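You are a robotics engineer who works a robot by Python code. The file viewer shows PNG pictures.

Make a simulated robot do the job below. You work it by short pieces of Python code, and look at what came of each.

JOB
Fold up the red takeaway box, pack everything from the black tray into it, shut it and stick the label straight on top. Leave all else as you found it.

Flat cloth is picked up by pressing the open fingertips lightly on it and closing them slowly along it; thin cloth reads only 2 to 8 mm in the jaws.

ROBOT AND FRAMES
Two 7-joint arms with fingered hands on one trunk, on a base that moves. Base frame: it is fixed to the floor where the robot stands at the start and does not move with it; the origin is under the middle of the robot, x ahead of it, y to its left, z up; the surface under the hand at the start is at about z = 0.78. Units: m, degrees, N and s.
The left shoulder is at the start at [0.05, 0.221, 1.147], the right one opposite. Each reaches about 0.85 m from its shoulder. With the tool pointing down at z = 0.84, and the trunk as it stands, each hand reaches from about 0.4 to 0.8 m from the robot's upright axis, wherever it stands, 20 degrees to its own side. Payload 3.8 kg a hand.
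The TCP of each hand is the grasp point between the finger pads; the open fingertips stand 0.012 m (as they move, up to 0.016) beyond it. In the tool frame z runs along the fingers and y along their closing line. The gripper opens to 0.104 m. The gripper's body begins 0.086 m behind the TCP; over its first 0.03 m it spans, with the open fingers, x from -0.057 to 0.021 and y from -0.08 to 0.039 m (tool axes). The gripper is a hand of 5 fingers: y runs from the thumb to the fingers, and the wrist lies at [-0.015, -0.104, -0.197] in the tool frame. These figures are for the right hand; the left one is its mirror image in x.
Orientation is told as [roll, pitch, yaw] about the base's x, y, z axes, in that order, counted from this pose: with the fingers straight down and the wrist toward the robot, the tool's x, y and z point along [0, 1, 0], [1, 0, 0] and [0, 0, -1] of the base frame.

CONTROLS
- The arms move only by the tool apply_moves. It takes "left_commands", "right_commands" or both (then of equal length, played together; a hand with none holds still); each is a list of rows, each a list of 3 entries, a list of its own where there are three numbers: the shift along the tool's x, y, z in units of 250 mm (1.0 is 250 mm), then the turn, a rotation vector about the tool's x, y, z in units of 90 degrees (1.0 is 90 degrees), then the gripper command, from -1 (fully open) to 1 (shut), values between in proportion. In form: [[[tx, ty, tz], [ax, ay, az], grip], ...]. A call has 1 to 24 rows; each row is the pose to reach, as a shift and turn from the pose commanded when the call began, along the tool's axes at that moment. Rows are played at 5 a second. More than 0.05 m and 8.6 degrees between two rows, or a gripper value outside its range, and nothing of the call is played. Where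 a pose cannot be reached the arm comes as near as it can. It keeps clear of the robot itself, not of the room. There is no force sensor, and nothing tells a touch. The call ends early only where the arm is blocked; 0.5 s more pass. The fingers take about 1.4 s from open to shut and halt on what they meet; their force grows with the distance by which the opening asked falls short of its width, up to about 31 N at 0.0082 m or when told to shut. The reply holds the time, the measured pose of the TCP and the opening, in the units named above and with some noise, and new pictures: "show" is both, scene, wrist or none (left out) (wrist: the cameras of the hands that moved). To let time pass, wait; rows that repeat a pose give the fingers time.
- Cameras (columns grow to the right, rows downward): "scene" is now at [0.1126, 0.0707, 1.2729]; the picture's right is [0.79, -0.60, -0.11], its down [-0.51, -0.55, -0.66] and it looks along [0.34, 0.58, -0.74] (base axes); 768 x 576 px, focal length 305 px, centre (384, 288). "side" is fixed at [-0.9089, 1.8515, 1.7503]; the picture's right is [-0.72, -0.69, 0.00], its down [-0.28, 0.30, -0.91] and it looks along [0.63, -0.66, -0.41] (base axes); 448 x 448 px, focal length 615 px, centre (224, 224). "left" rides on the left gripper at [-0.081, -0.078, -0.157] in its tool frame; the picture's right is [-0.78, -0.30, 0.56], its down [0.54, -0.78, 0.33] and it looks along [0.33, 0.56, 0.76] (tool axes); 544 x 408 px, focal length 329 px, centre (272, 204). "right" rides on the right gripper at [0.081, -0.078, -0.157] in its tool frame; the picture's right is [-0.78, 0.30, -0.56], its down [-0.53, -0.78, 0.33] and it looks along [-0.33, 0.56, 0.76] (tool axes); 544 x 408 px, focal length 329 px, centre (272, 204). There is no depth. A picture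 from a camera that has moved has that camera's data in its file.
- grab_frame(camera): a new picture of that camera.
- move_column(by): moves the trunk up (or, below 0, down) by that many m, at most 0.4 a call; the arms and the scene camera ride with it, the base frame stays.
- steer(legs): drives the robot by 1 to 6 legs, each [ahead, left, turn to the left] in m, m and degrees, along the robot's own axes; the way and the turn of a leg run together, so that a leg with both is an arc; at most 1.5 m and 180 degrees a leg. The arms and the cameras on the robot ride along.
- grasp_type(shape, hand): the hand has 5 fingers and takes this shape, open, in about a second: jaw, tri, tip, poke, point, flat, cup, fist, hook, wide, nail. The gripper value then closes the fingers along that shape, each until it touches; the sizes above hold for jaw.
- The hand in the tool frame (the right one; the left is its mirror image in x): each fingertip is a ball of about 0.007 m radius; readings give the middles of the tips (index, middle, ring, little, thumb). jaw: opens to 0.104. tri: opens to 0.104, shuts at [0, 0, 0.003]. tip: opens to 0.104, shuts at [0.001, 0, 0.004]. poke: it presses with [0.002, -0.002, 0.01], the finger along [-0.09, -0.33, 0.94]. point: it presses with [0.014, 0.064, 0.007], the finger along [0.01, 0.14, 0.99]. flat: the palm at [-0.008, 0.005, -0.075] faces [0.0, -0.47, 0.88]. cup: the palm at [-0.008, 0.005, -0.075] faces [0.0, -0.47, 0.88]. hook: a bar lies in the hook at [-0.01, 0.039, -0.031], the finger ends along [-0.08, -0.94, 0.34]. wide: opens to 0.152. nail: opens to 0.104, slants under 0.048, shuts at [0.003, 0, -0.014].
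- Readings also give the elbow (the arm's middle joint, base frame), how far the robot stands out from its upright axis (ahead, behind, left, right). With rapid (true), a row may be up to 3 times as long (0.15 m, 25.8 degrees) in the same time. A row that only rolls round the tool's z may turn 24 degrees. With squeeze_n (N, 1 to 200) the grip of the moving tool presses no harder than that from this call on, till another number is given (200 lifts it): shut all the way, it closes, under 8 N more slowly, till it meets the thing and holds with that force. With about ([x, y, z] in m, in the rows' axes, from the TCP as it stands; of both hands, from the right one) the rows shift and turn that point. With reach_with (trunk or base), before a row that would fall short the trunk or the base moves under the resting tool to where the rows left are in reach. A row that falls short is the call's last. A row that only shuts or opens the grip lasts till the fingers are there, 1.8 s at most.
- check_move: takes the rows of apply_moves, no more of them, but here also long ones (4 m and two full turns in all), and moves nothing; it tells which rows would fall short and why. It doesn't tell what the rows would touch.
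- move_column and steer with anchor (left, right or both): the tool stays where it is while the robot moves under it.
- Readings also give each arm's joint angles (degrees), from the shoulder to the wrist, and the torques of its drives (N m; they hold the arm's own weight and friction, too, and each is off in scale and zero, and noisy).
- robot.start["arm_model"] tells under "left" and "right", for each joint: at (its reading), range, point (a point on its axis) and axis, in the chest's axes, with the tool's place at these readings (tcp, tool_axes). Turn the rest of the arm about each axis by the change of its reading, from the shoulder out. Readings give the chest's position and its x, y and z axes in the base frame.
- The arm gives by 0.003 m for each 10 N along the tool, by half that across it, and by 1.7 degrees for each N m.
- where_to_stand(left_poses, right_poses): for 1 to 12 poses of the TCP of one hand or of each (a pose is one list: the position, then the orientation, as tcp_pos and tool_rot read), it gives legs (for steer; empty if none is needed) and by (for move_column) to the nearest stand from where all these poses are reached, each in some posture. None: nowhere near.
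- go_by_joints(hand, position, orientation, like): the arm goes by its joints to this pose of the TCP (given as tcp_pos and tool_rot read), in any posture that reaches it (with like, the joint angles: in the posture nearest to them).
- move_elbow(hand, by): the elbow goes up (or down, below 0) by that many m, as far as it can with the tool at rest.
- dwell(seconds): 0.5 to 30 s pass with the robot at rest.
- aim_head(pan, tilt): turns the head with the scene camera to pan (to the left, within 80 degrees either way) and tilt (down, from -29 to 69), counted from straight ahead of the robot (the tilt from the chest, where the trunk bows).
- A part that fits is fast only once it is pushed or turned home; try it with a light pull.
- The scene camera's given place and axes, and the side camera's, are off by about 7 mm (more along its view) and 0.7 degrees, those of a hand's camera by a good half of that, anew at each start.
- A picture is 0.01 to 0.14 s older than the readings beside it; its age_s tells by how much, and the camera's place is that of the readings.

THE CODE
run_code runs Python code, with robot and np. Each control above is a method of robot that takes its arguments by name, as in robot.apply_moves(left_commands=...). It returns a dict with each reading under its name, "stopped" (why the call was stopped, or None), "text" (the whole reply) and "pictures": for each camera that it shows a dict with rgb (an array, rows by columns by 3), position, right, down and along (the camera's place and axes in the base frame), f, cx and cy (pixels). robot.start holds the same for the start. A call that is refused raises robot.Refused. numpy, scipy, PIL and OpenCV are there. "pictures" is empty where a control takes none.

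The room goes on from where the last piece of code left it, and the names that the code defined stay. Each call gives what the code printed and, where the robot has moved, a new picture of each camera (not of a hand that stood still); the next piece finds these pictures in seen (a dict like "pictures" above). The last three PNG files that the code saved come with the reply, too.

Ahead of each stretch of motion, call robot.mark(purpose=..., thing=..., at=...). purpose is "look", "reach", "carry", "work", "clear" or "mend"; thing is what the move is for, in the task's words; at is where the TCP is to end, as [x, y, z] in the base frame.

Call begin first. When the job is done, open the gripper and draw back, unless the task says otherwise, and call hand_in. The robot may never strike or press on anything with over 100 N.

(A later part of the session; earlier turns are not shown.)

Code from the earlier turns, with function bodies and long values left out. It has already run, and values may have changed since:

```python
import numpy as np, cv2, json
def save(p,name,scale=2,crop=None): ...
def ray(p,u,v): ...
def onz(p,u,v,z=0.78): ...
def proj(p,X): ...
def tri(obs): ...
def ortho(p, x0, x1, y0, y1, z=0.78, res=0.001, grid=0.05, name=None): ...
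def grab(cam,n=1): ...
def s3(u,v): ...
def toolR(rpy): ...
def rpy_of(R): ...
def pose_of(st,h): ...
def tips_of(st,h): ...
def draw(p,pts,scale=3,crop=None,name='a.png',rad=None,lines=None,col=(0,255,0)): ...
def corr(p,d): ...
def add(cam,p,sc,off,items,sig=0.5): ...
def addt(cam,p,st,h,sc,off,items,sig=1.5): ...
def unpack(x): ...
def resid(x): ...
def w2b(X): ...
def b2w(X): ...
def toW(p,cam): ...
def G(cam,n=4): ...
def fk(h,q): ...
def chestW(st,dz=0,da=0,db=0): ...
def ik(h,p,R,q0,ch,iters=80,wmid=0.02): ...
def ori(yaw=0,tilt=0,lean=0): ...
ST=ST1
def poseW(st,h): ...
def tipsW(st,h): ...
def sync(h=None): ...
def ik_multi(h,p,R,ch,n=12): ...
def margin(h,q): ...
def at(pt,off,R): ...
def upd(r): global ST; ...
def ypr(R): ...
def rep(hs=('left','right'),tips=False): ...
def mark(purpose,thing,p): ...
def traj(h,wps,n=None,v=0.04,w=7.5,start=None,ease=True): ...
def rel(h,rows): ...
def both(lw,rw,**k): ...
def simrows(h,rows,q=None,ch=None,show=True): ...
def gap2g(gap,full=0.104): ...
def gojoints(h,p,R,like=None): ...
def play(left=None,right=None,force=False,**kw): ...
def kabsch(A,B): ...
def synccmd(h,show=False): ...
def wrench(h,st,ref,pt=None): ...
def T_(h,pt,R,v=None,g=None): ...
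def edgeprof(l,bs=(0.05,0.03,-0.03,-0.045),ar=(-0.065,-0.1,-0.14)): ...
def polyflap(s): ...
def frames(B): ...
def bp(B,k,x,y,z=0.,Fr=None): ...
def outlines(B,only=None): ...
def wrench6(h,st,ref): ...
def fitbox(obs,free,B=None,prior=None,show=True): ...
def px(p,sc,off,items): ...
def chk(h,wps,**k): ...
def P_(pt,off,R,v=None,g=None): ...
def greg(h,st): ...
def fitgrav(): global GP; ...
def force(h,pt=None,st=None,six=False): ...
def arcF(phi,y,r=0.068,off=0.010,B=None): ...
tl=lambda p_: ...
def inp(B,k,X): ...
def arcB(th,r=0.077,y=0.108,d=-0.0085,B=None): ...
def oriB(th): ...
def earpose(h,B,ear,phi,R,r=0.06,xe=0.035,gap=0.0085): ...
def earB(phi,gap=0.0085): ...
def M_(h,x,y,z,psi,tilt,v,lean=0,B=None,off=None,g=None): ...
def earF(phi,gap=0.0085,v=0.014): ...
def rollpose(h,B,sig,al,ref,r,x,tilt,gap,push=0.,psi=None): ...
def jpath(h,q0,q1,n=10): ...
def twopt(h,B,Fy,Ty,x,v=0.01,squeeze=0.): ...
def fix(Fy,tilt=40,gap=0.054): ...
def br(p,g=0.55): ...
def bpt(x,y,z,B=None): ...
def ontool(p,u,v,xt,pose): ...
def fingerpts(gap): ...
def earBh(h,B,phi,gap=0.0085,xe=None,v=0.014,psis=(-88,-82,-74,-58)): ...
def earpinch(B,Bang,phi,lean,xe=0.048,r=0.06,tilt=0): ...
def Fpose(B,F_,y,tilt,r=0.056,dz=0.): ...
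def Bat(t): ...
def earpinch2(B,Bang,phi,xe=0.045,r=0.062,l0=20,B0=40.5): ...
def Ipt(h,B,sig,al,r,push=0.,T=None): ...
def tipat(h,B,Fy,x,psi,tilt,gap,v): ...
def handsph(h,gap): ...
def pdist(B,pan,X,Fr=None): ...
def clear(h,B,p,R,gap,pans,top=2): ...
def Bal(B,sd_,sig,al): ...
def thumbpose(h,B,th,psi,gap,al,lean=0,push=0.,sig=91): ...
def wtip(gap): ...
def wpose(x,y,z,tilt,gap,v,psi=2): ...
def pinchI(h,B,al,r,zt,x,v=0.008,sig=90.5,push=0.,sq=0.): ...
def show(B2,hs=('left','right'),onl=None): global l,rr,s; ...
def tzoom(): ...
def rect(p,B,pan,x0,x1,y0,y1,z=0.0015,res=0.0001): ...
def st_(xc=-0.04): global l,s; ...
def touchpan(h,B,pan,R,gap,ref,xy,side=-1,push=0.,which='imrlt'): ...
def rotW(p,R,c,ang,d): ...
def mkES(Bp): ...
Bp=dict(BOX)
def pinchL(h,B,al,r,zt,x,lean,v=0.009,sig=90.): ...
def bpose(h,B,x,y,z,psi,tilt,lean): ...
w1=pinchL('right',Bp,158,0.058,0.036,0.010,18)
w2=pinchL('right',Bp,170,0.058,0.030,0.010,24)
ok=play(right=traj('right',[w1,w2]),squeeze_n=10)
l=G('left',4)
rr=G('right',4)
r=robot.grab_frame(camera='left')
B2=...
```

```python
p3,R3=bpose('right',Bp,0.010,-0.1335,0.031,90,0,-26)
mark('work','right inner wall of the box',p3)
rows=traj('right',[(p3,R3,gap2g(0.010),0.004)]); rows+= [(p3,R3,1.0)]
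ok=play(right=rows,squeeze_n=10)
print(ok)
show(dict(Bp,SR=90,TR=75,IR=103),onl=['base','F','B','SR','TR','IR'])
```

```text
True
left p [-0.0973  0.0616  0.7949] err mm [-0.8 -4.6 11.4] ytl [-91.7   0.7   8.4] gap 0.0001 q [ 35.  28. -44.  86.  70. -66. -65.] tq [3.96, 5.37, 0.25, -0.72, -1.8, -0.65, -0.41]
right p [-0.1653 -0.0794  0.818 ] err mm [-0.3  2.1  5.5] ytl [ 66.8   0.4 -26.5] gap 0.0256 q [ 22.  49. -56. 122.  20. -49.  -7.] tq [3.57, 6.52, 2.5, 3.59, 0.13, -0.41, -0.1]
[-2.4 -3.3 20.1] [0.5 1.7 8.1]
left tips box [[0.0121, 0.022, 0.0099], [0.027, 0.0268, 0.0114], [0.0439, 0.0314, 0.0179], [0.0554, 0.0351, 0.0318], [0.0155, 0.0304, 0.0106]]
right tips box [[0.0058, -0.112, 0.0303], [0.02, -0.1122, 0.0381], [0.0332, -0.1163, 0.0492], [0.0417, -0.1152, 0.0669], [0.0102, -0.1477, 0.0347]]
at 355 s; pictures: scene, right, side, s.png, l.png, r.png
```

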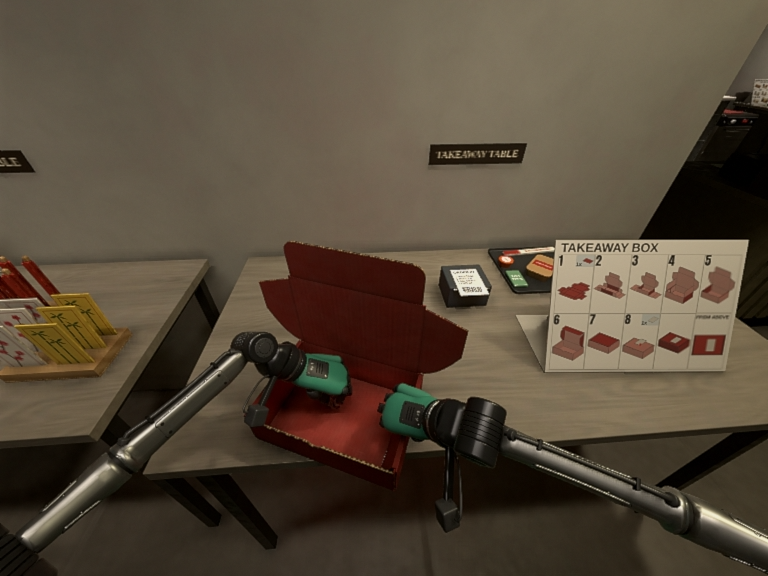

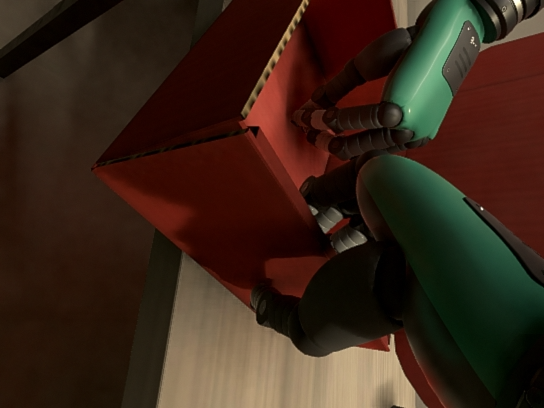

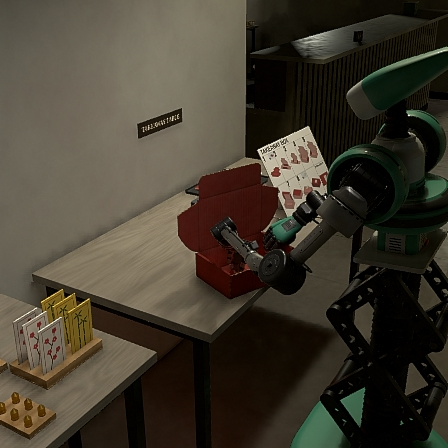

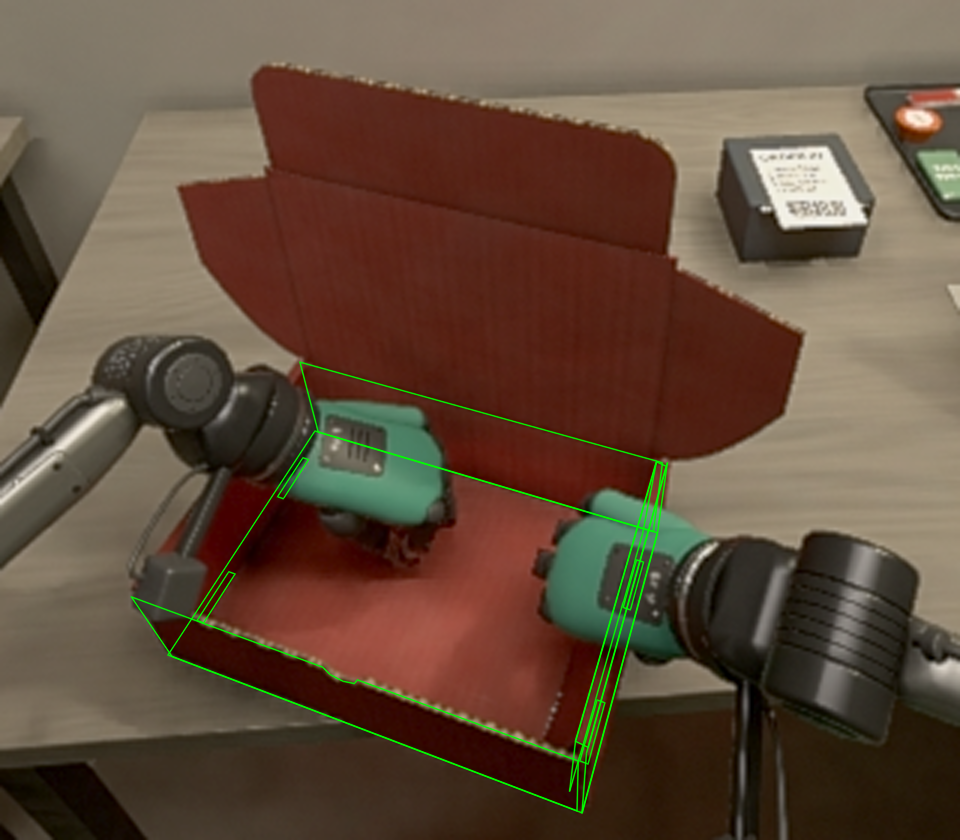

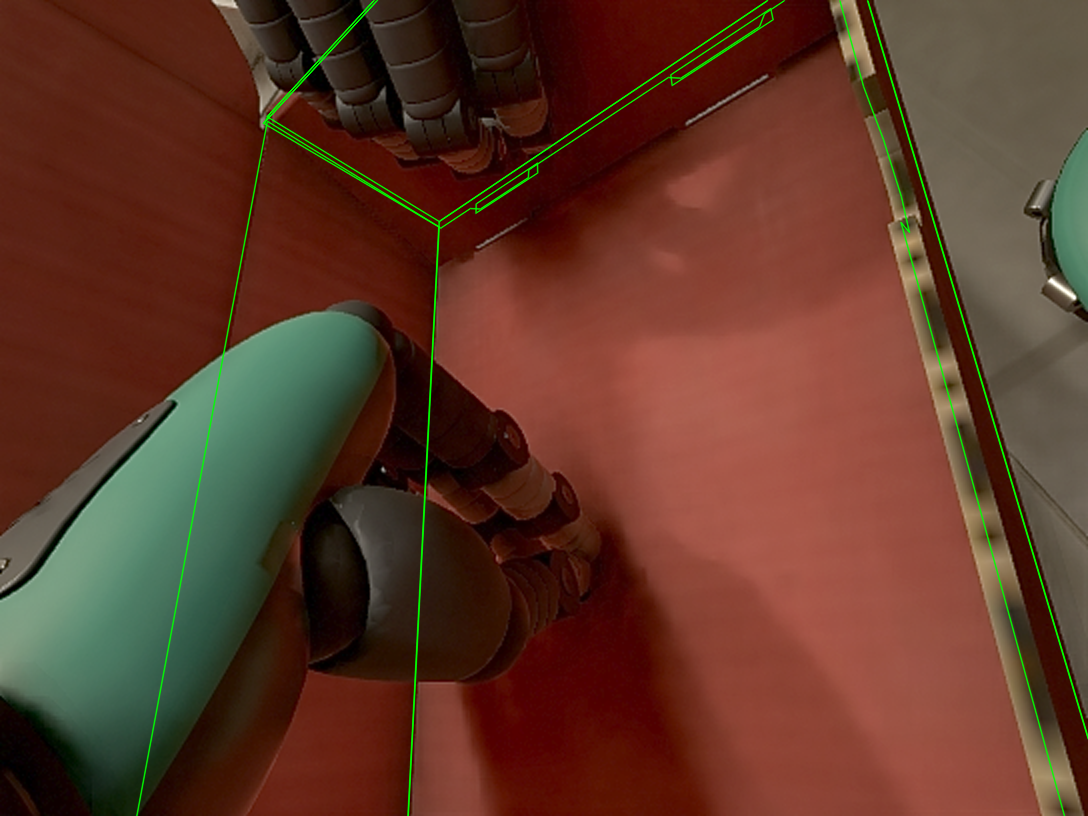

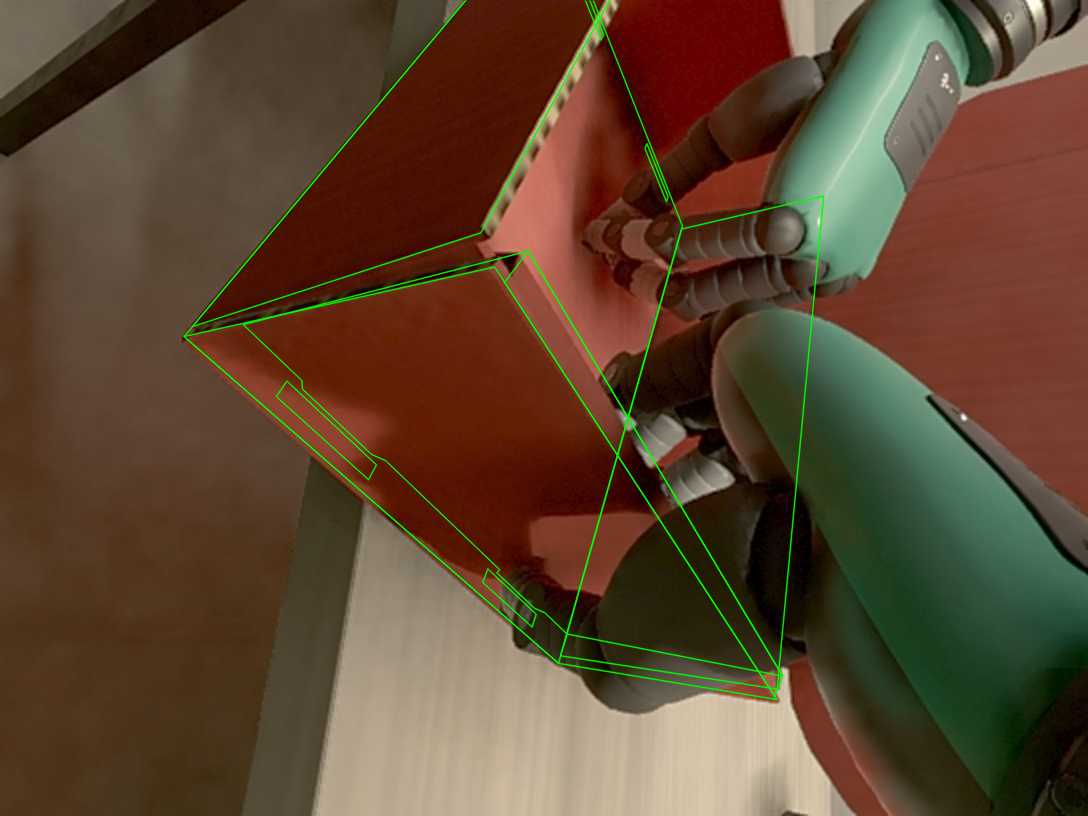

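```python
s=G('scene',8); l=G('left',4); rr=G('right',4)
draw(br(s,0.5),[],14,(360,420,420,495),'s.png')
draw(br(l,0.5),[],8,(110,20,280,150),'l.png')
draw(br(rr,0.5),[],12,(220,100,300,170),'r.png')
```

```text
at 355 s; pictures: s.png, l.png, r.png
```

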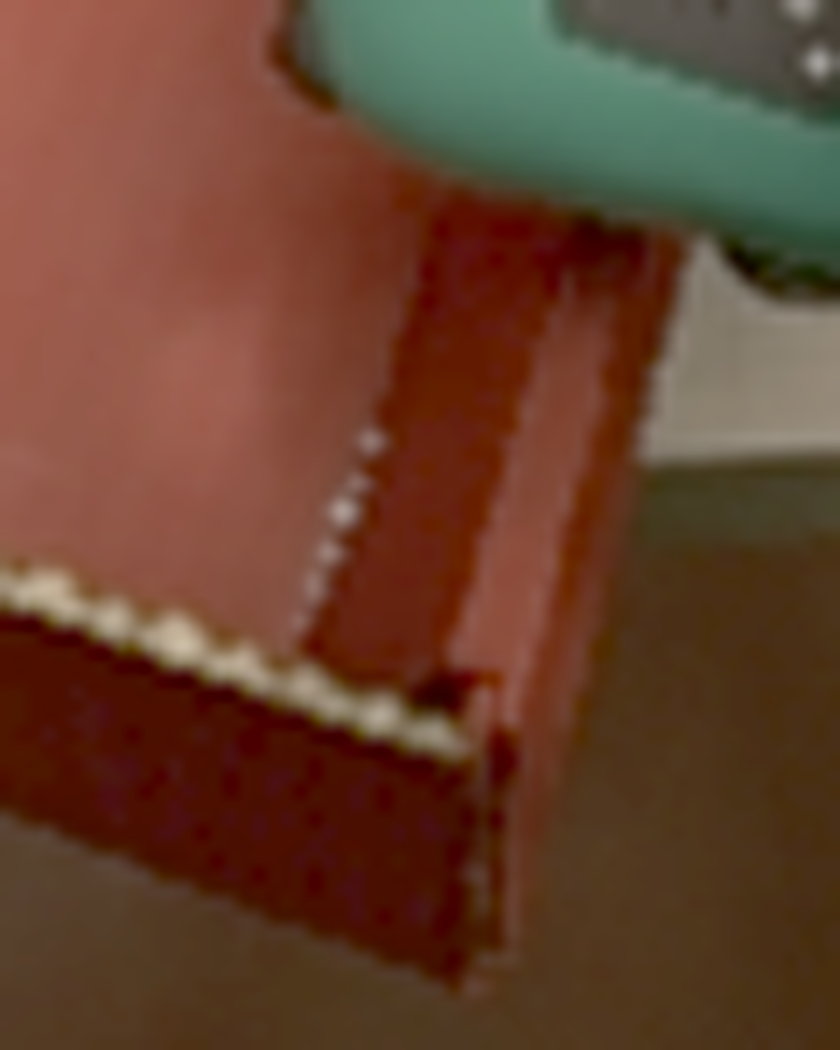

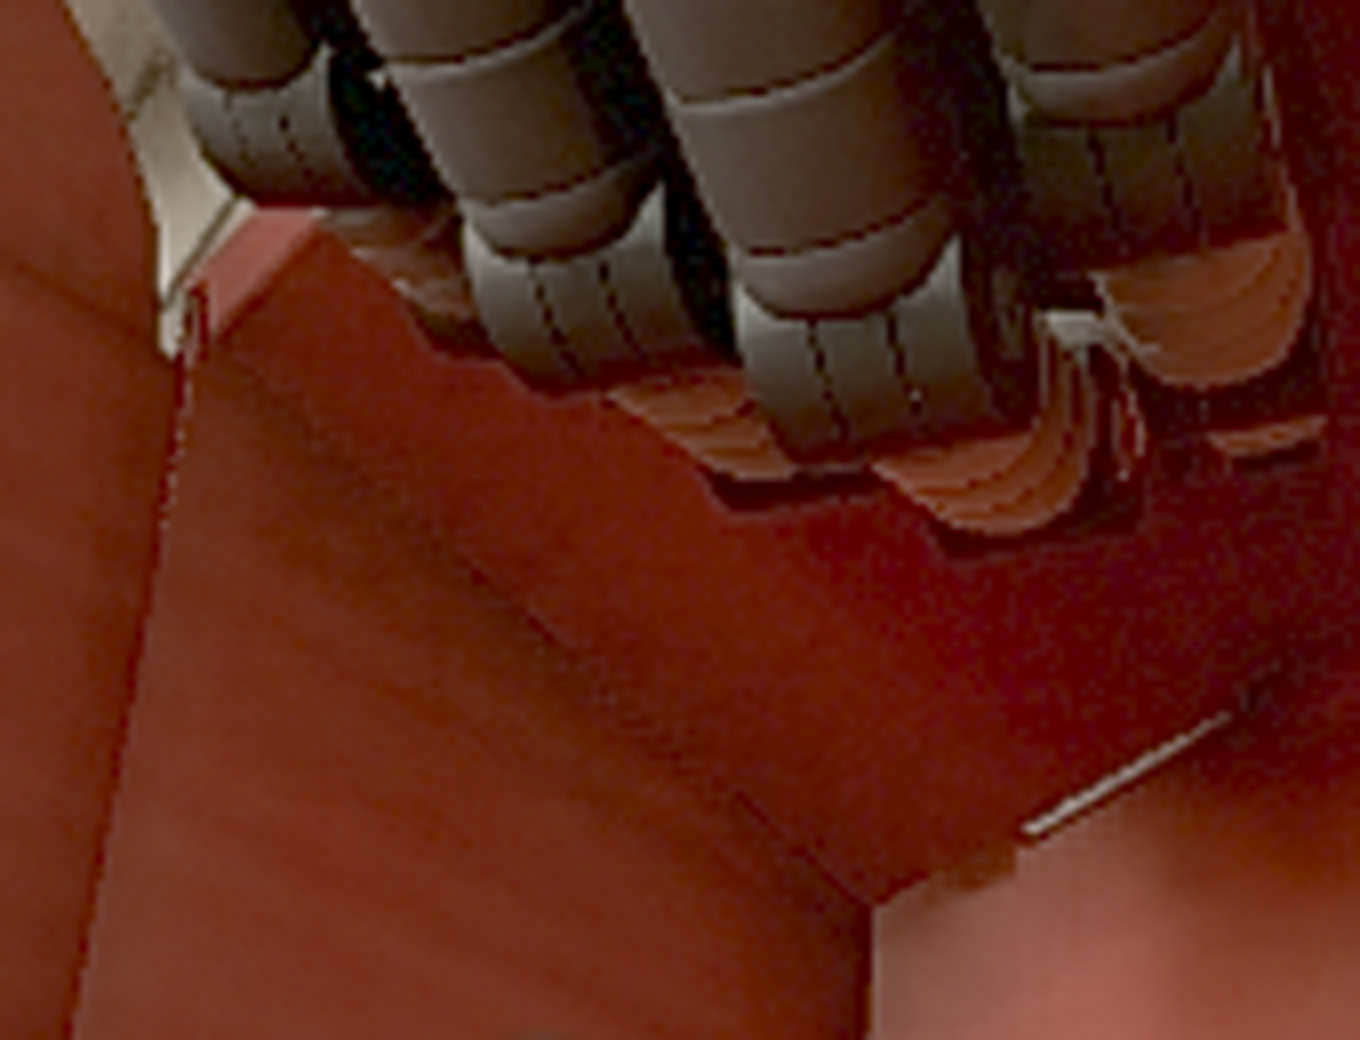

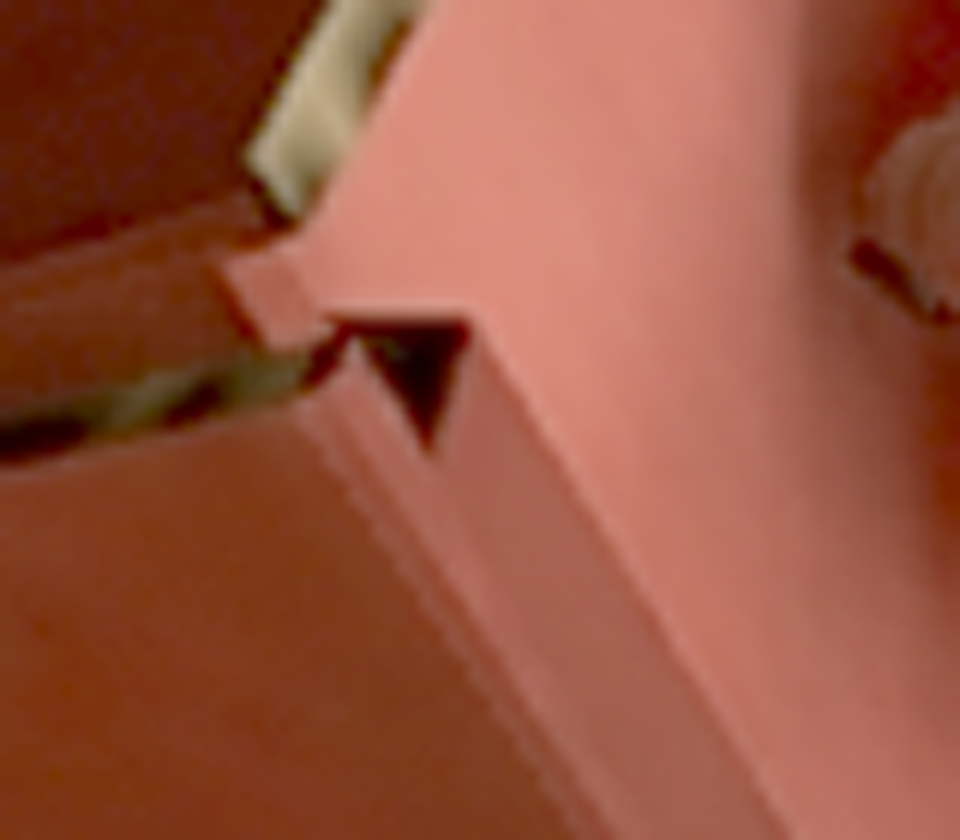

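```python
def tb(*obs):
    r=tri(list(obs)) if True else None
    return r
try:
    X=tri([(s,386.8,451.1),(l,343,62)]); print(X)
except Exception as e: print(e)
for nm,(u,v) in dict(a=(343,62),b=(384,38),c=(110+1025/8,20+830/8),d=(110+1230/8,20+715/8)).items():
    for z in (0.0014,0.006,0.012):
        print(nm,z,inp(Bp,'base',onz(l,u,v,0.7815+z)).round(4),end=' | ')
    print()
for (u,v) in ((386.8,451.1),(382.1,464.3)):
    for z in (0.0014,0.006,0.012):
        print(z,inp(Bp,'base',onz(s,u,v,0.7815+z)).round(4),end=' | ')
    print()
T=tipsW(ST,'right')
draw(br(l,0.5),list(T),8,(110,20,280,150),'l.png',lines=outlines(Bal(Bp,'R',90,163),['IR','TR','B','base']))
```

```text
(array([-0.1964, -0.039 ,  0.7841]), [array([-0. , -0.1]), array([0.1, 0. ])])
a 0.0014 [-0.0348 -0.1079  0.0014] | a 0.006 [-0.0369 -0.103   0.006 ] | a 0.012 [-0.0397 -0.0965  0.012 ] | 
b 0.0014 [-0.0626 -0.1075  0.0014] | b 0.006 [-0.0639 -0.1025  0.006 ] | b 0.012 [-0.0656 -0.0961  0.012 ] | 
c 0.0014 [ 0.0647 -0.1092  0.0014] | c 0.006 [ 0.0596 -0.1042  0.006 ] | c 0.012 [ 0.053  -0.0977  0.012 ] | 
d 0.0014 [ 0.0355 -0.1082  0.0014] | d 0.006 [ 0.0313 -0.1032  0.006 ] | d 0.012 [ 0.0258 -0.0967  0.012 ] | 
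0.0014 [-0.0349 -0.1065  0.0014] | 0.006 [-0.0368 -0.107   0.006 ] | 0.012 [-0.0393 -0.1078  0.012 ] | 
0.0014 [-0.0592 -0.1055  0.0014] | 0.006 [-0.0609 -0.1061  0.006 ] | 0.012 [-0.0631 -0.1068  0.012 ] |
at 355 s; pictures: l.png
```

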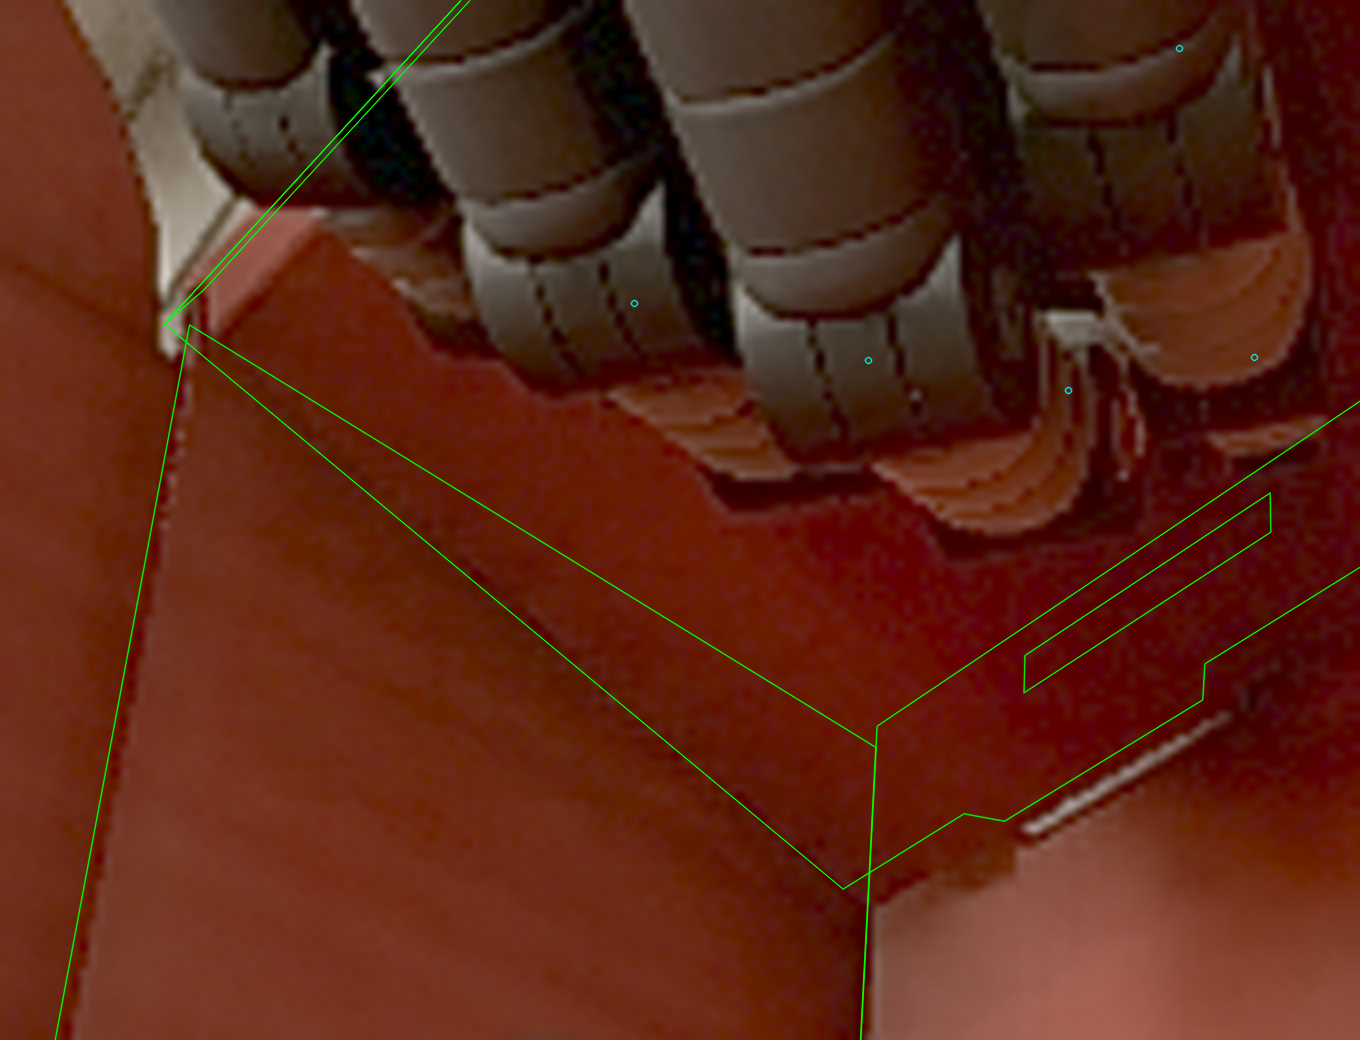

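```python
def rtab():
    global l,rr
    rep(['right'],False); print(force('right'),'tips',np.array([inp(Bp,'base',t) for t in tipsW(ST,'right')]).round(4).tolist())
    l=G('left',3); rr=G('right',3)
    draw(br(l,0.55),[],4,(100,0,440,170),'l.png',lines=outlines(dict(Bp,SR=90,TR=90,IR=90),['base']))
    draw(br(rr,0.55),[],2,None,'r.png',lines=outlines(dict(Bp,SR=90,TR=90,IR=90),['base','F','TR']))
p4,R4=bpose('right',Bp,0.010,-0.1345,0.041,90,0,-26)
mark('work','right inner wall of the box',p4)
ok=play(right=traj('right',[(p4,R4,1.0,0.003)]),squeeze_n=16)
print(ok); rtab()
```

```text
True
right p [-0.1639 -0.0814  0.8192] err mm [ 1.5  0.9 -3.3] ytl [ 67.1  -0.1 -26. ] gap 0.0215 q [ 23.  49. -56. 123.  21. -50.  -8.] tq [7.27, 6.27, 6.73, 7.55, -0.45, 0.46, -0.11]
[ 3.3  4.1 -5.8] tips [[0.0075, -0.1138, 0.0316], [0.023, -0.1145, 0.0387], [0.0361, -0.1178, 0.0499], [0.044, -0.1166, 0.0673], [0.0098, -0.148, 0.0345]]
at 357 s; pictures: scene, right, side, l.png, r.png
```

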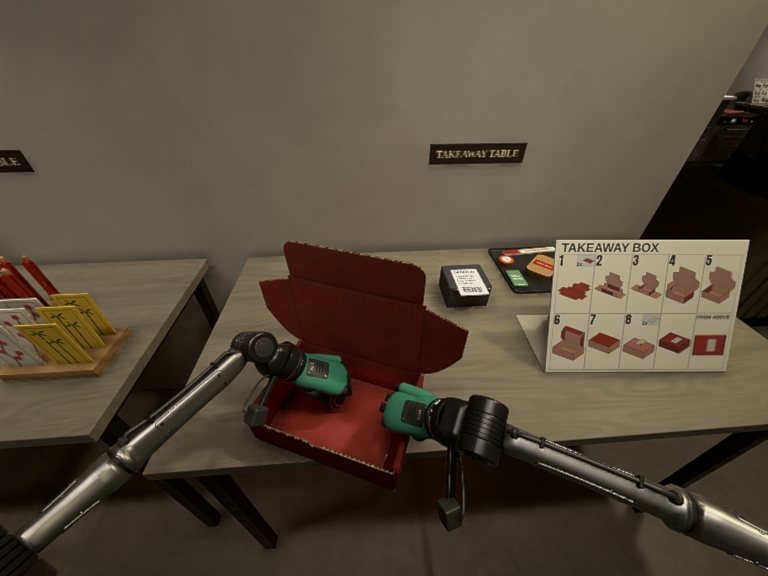

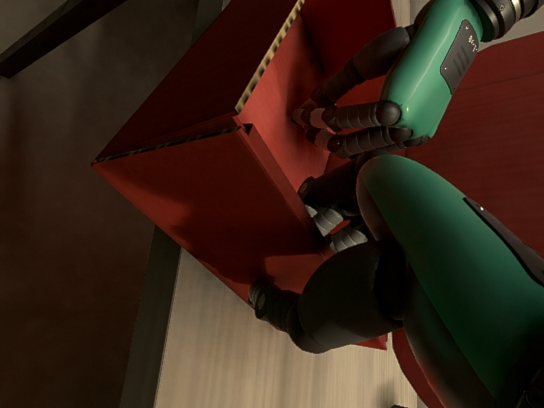

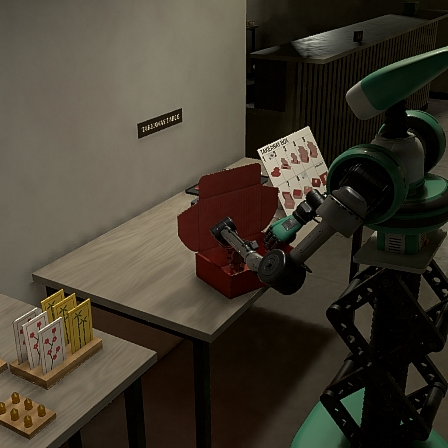

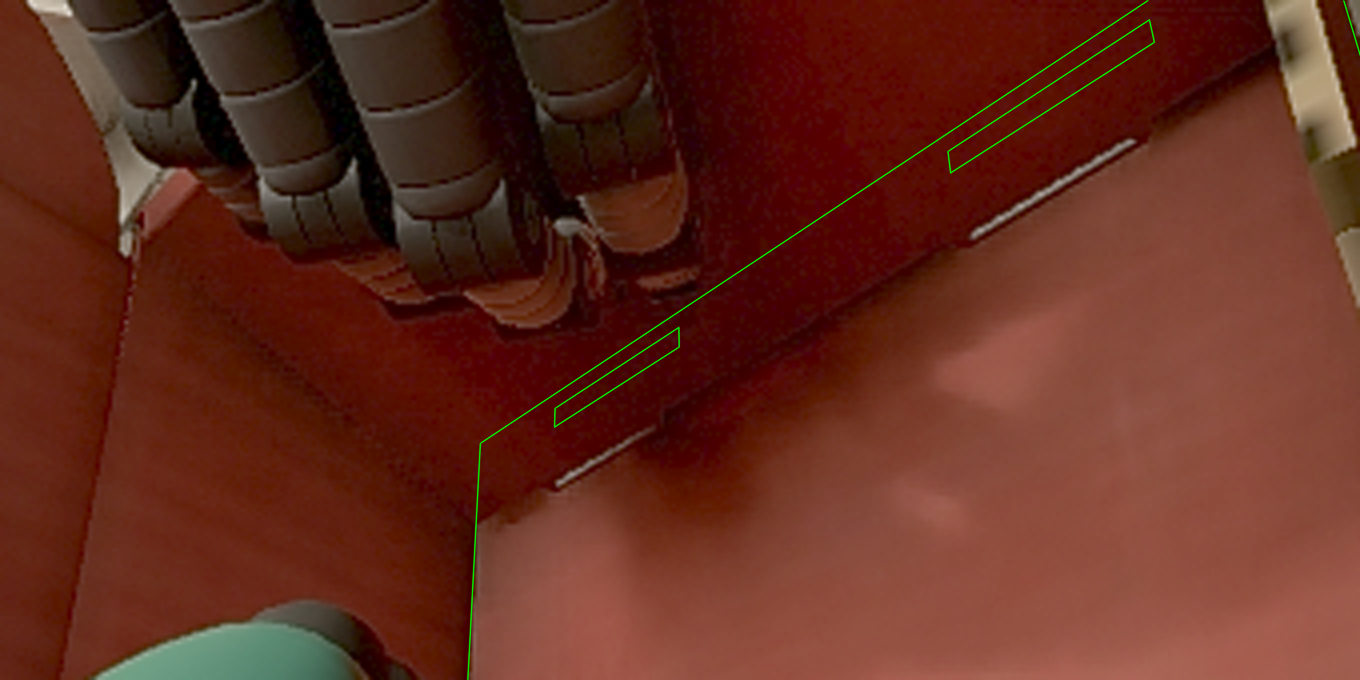

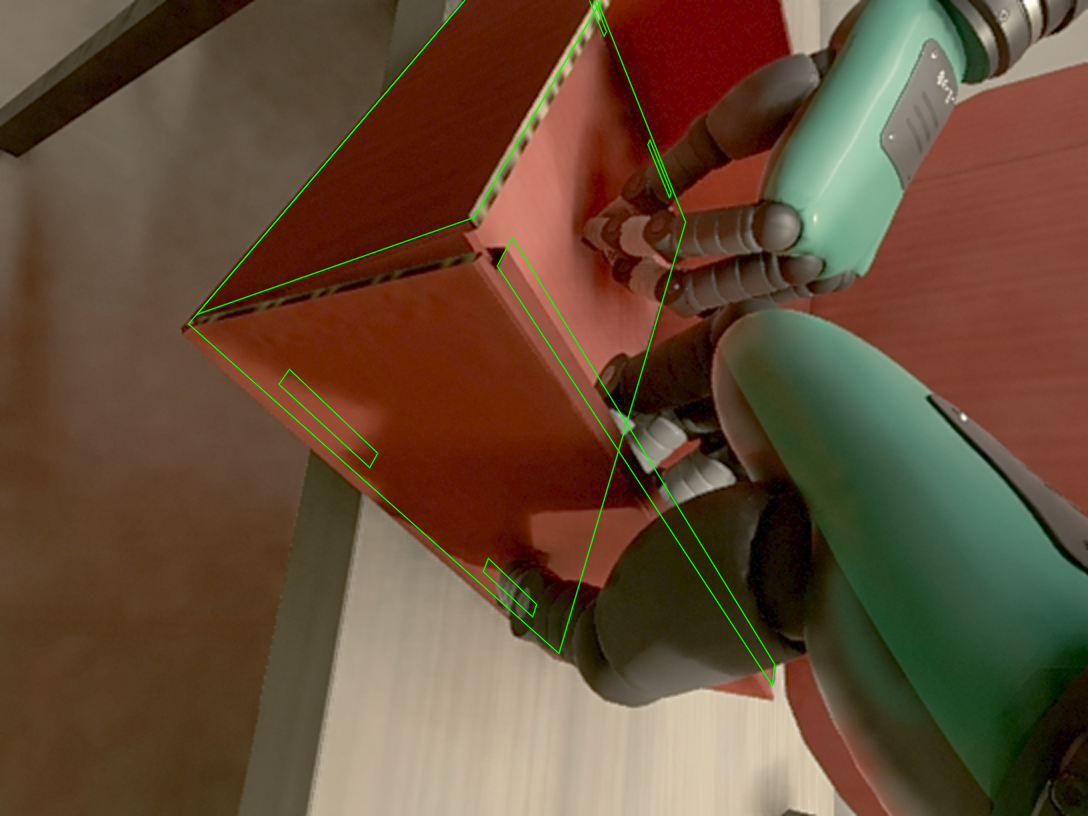

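```python
rr=G('right',8)
cr=(215,100,285,160); sc=16
def slab(B,pan,x,y0,y1):
    return [[bp(B,pan,x,y0,-0.0014),bp(B,pan,x,y1,-0.0014),bp(B,pan,x,y1,0.0014),bp(B,pan,x,y0,0.0014),bp(B,pan,x,y0,-0.0014)]]
draw(br(rr,0.5),[],sc,cr,'r.png')
for tau in (60,75,90):
    B2=dict(Bp,SR=90,TR=tau,IR=165-tau)
    print(tau,[((proj(rr,bp(B2,'TR',-0.089,y,-0.0014))-cr[:2])*sc).round() for y in (0,-0.007)],'S top',((proj(rr,bp(B2,'SR',-0.092,-0.083,-0.0014))-cr[:2])*sc).round(),'F',((proj(rr,bp(B2,'F',-0.082,-0.135,-0.0014))-cr[:2])*sc).round())
```

```text
60 [array([578., 541.]), array([829., 302.])] S top [434. 455.] F [311.  80.]
75 [array([589., 528.]), array([780., 285.])] S top [434. 455.] F [311.  80.]
90 [array([598., 515.]), array([716., 284.])] S top [434. 455.] F [311.  80.]
at 357 s; pictures: r.png
```

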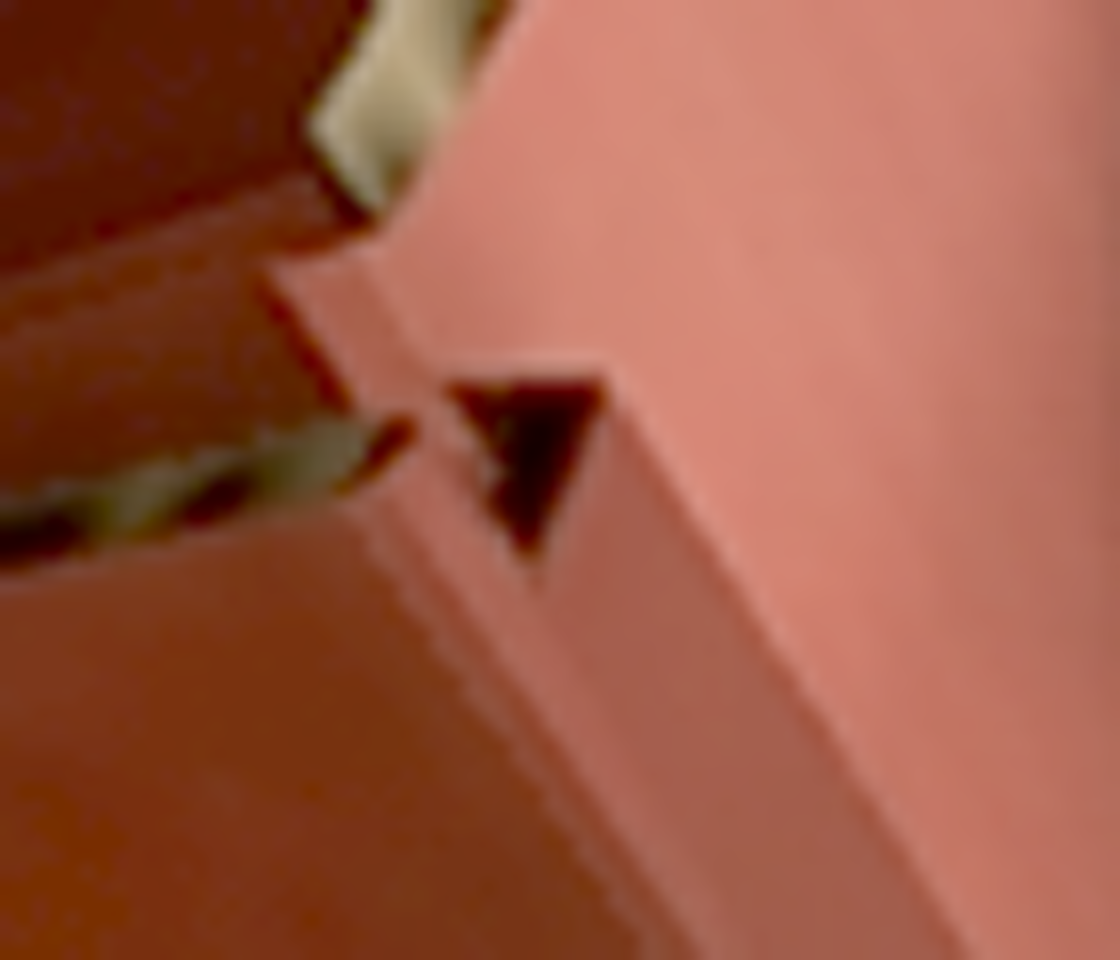

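```python
p5,R5=bpose('right',Bp,0.010,-0.135,0.040,90,0,-26)
ok=play(right=[(p5,R5,1.0)]*4,squeeze_n=26)
print(ok); rtab()
```

```text
True
right p [-0.1654 -0.0855  0.8198] err mm [ 0.3 -2.7 -1.7] ytl [ 67.1  -0.2 -26. ] gap 0.0126 q [ 22.  50. -56. 123.  21. -50.  -8.] tq [7.94, 2.4, 6.18, 9.05, -0.22, 1.63, 0.0]
[ 1.  -2.3 -4.8] tips [[0.0082, -0.1266, 0.0346], [0.0225, -0.127, 0.0417], [0.0357, -0.1246, 0.0512], [0.0446, -0.1257, 0.0681], [0.0089, -0.1457, 0.0361]]
at 358 s; pictures: scene, right, side, l.png, r.png
```

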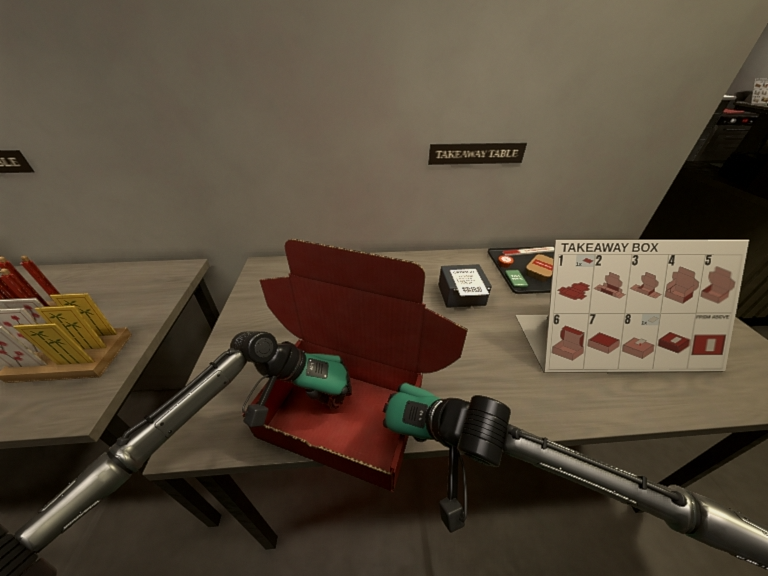

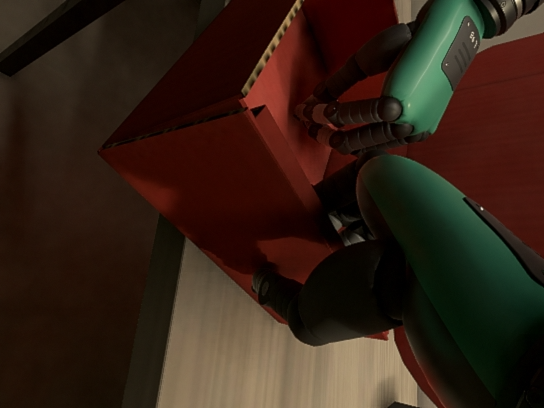

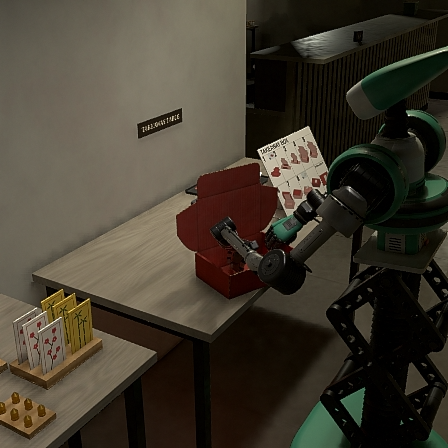

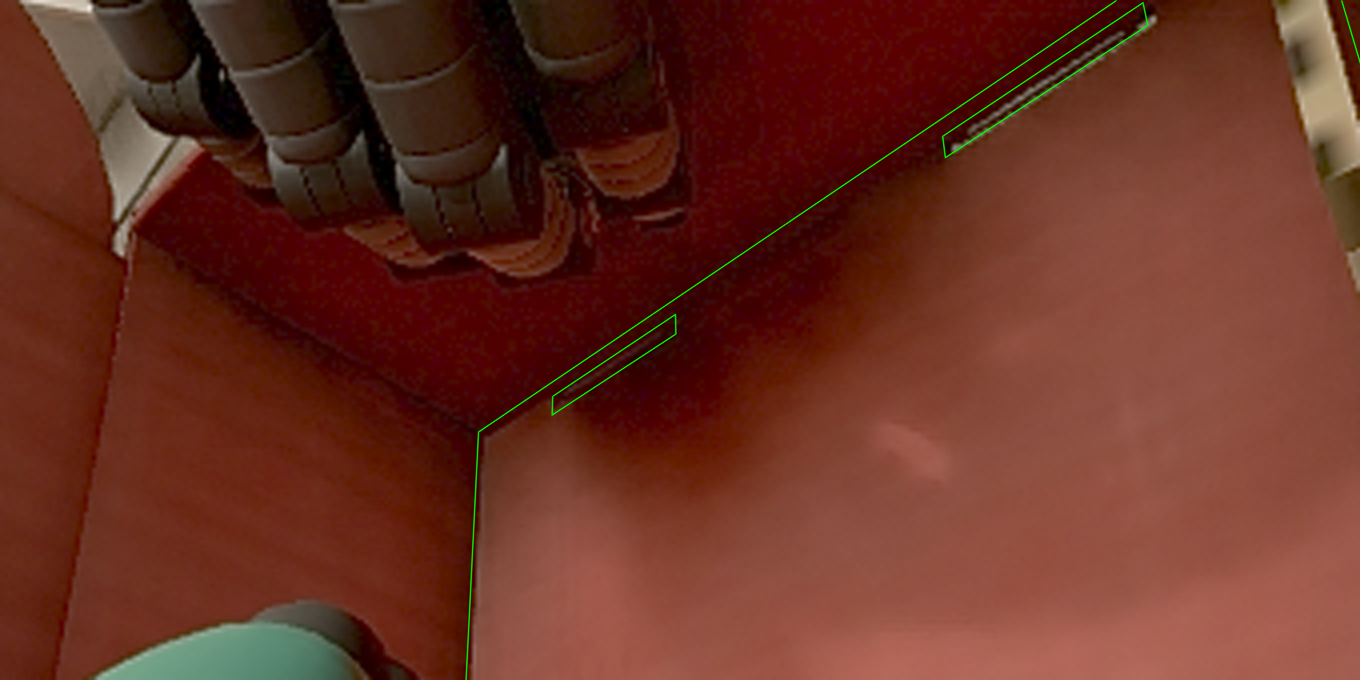

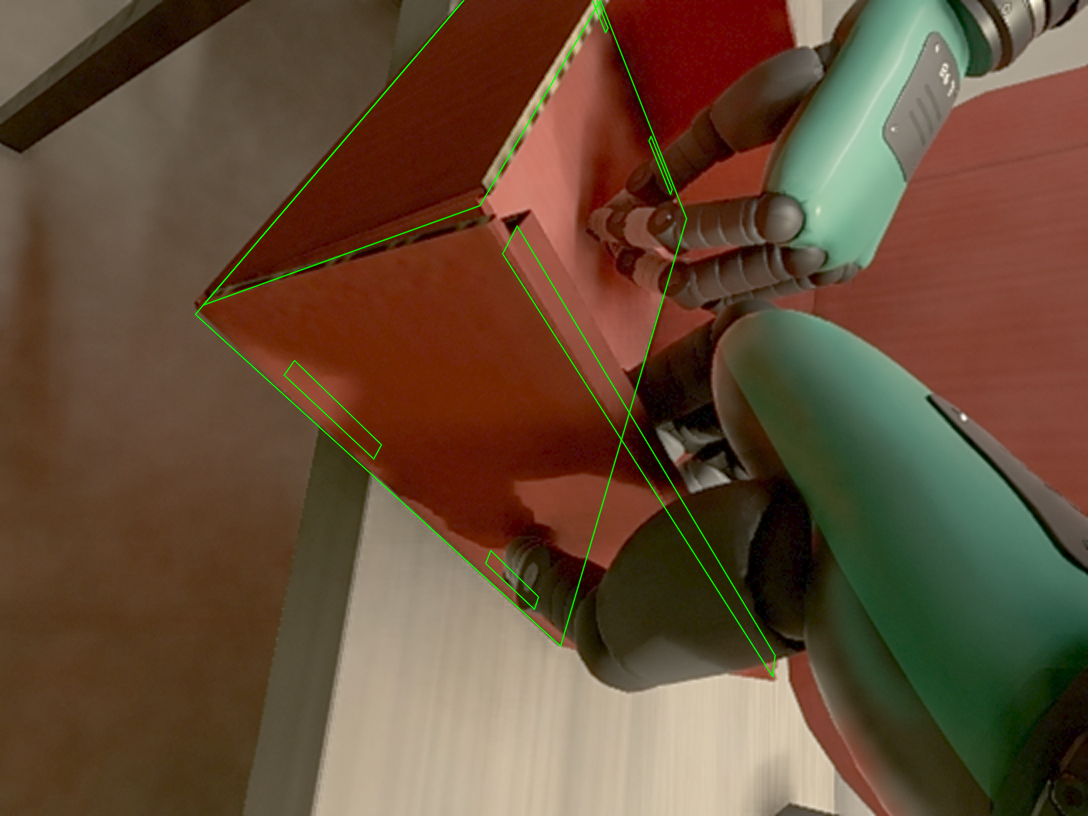

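```python
rr=G('right',6); l=G('left',6)
cr=(225,80,295,140); sc=14
draw(br(rr,0.5),[],sc,cr,'r.png')
draw(br(l,0.5),[],12,(320,0,410,55),'l.png')
draw(br(l,0.45),[],12,(205,60,295,120),'s.png')
for tau in (60,75,90):
    B2=dict(Bp,SR=90,TR=tau,IR=180-tau)
    print(tau,[((proj(rr,bp(B2,'TR',-0.089,y,-0.0014))-cr[:2])*sc).round() for y in (0,-0.007)])
```

```text
60 [array([402., 668.]), array([619., 463.])]
75 [array([413., 657.]), array([576., 449.])]
90 [array([420., 646.]), array([520., 449.])]
at 358 s; pictures: r.png, l.png, s.png
```

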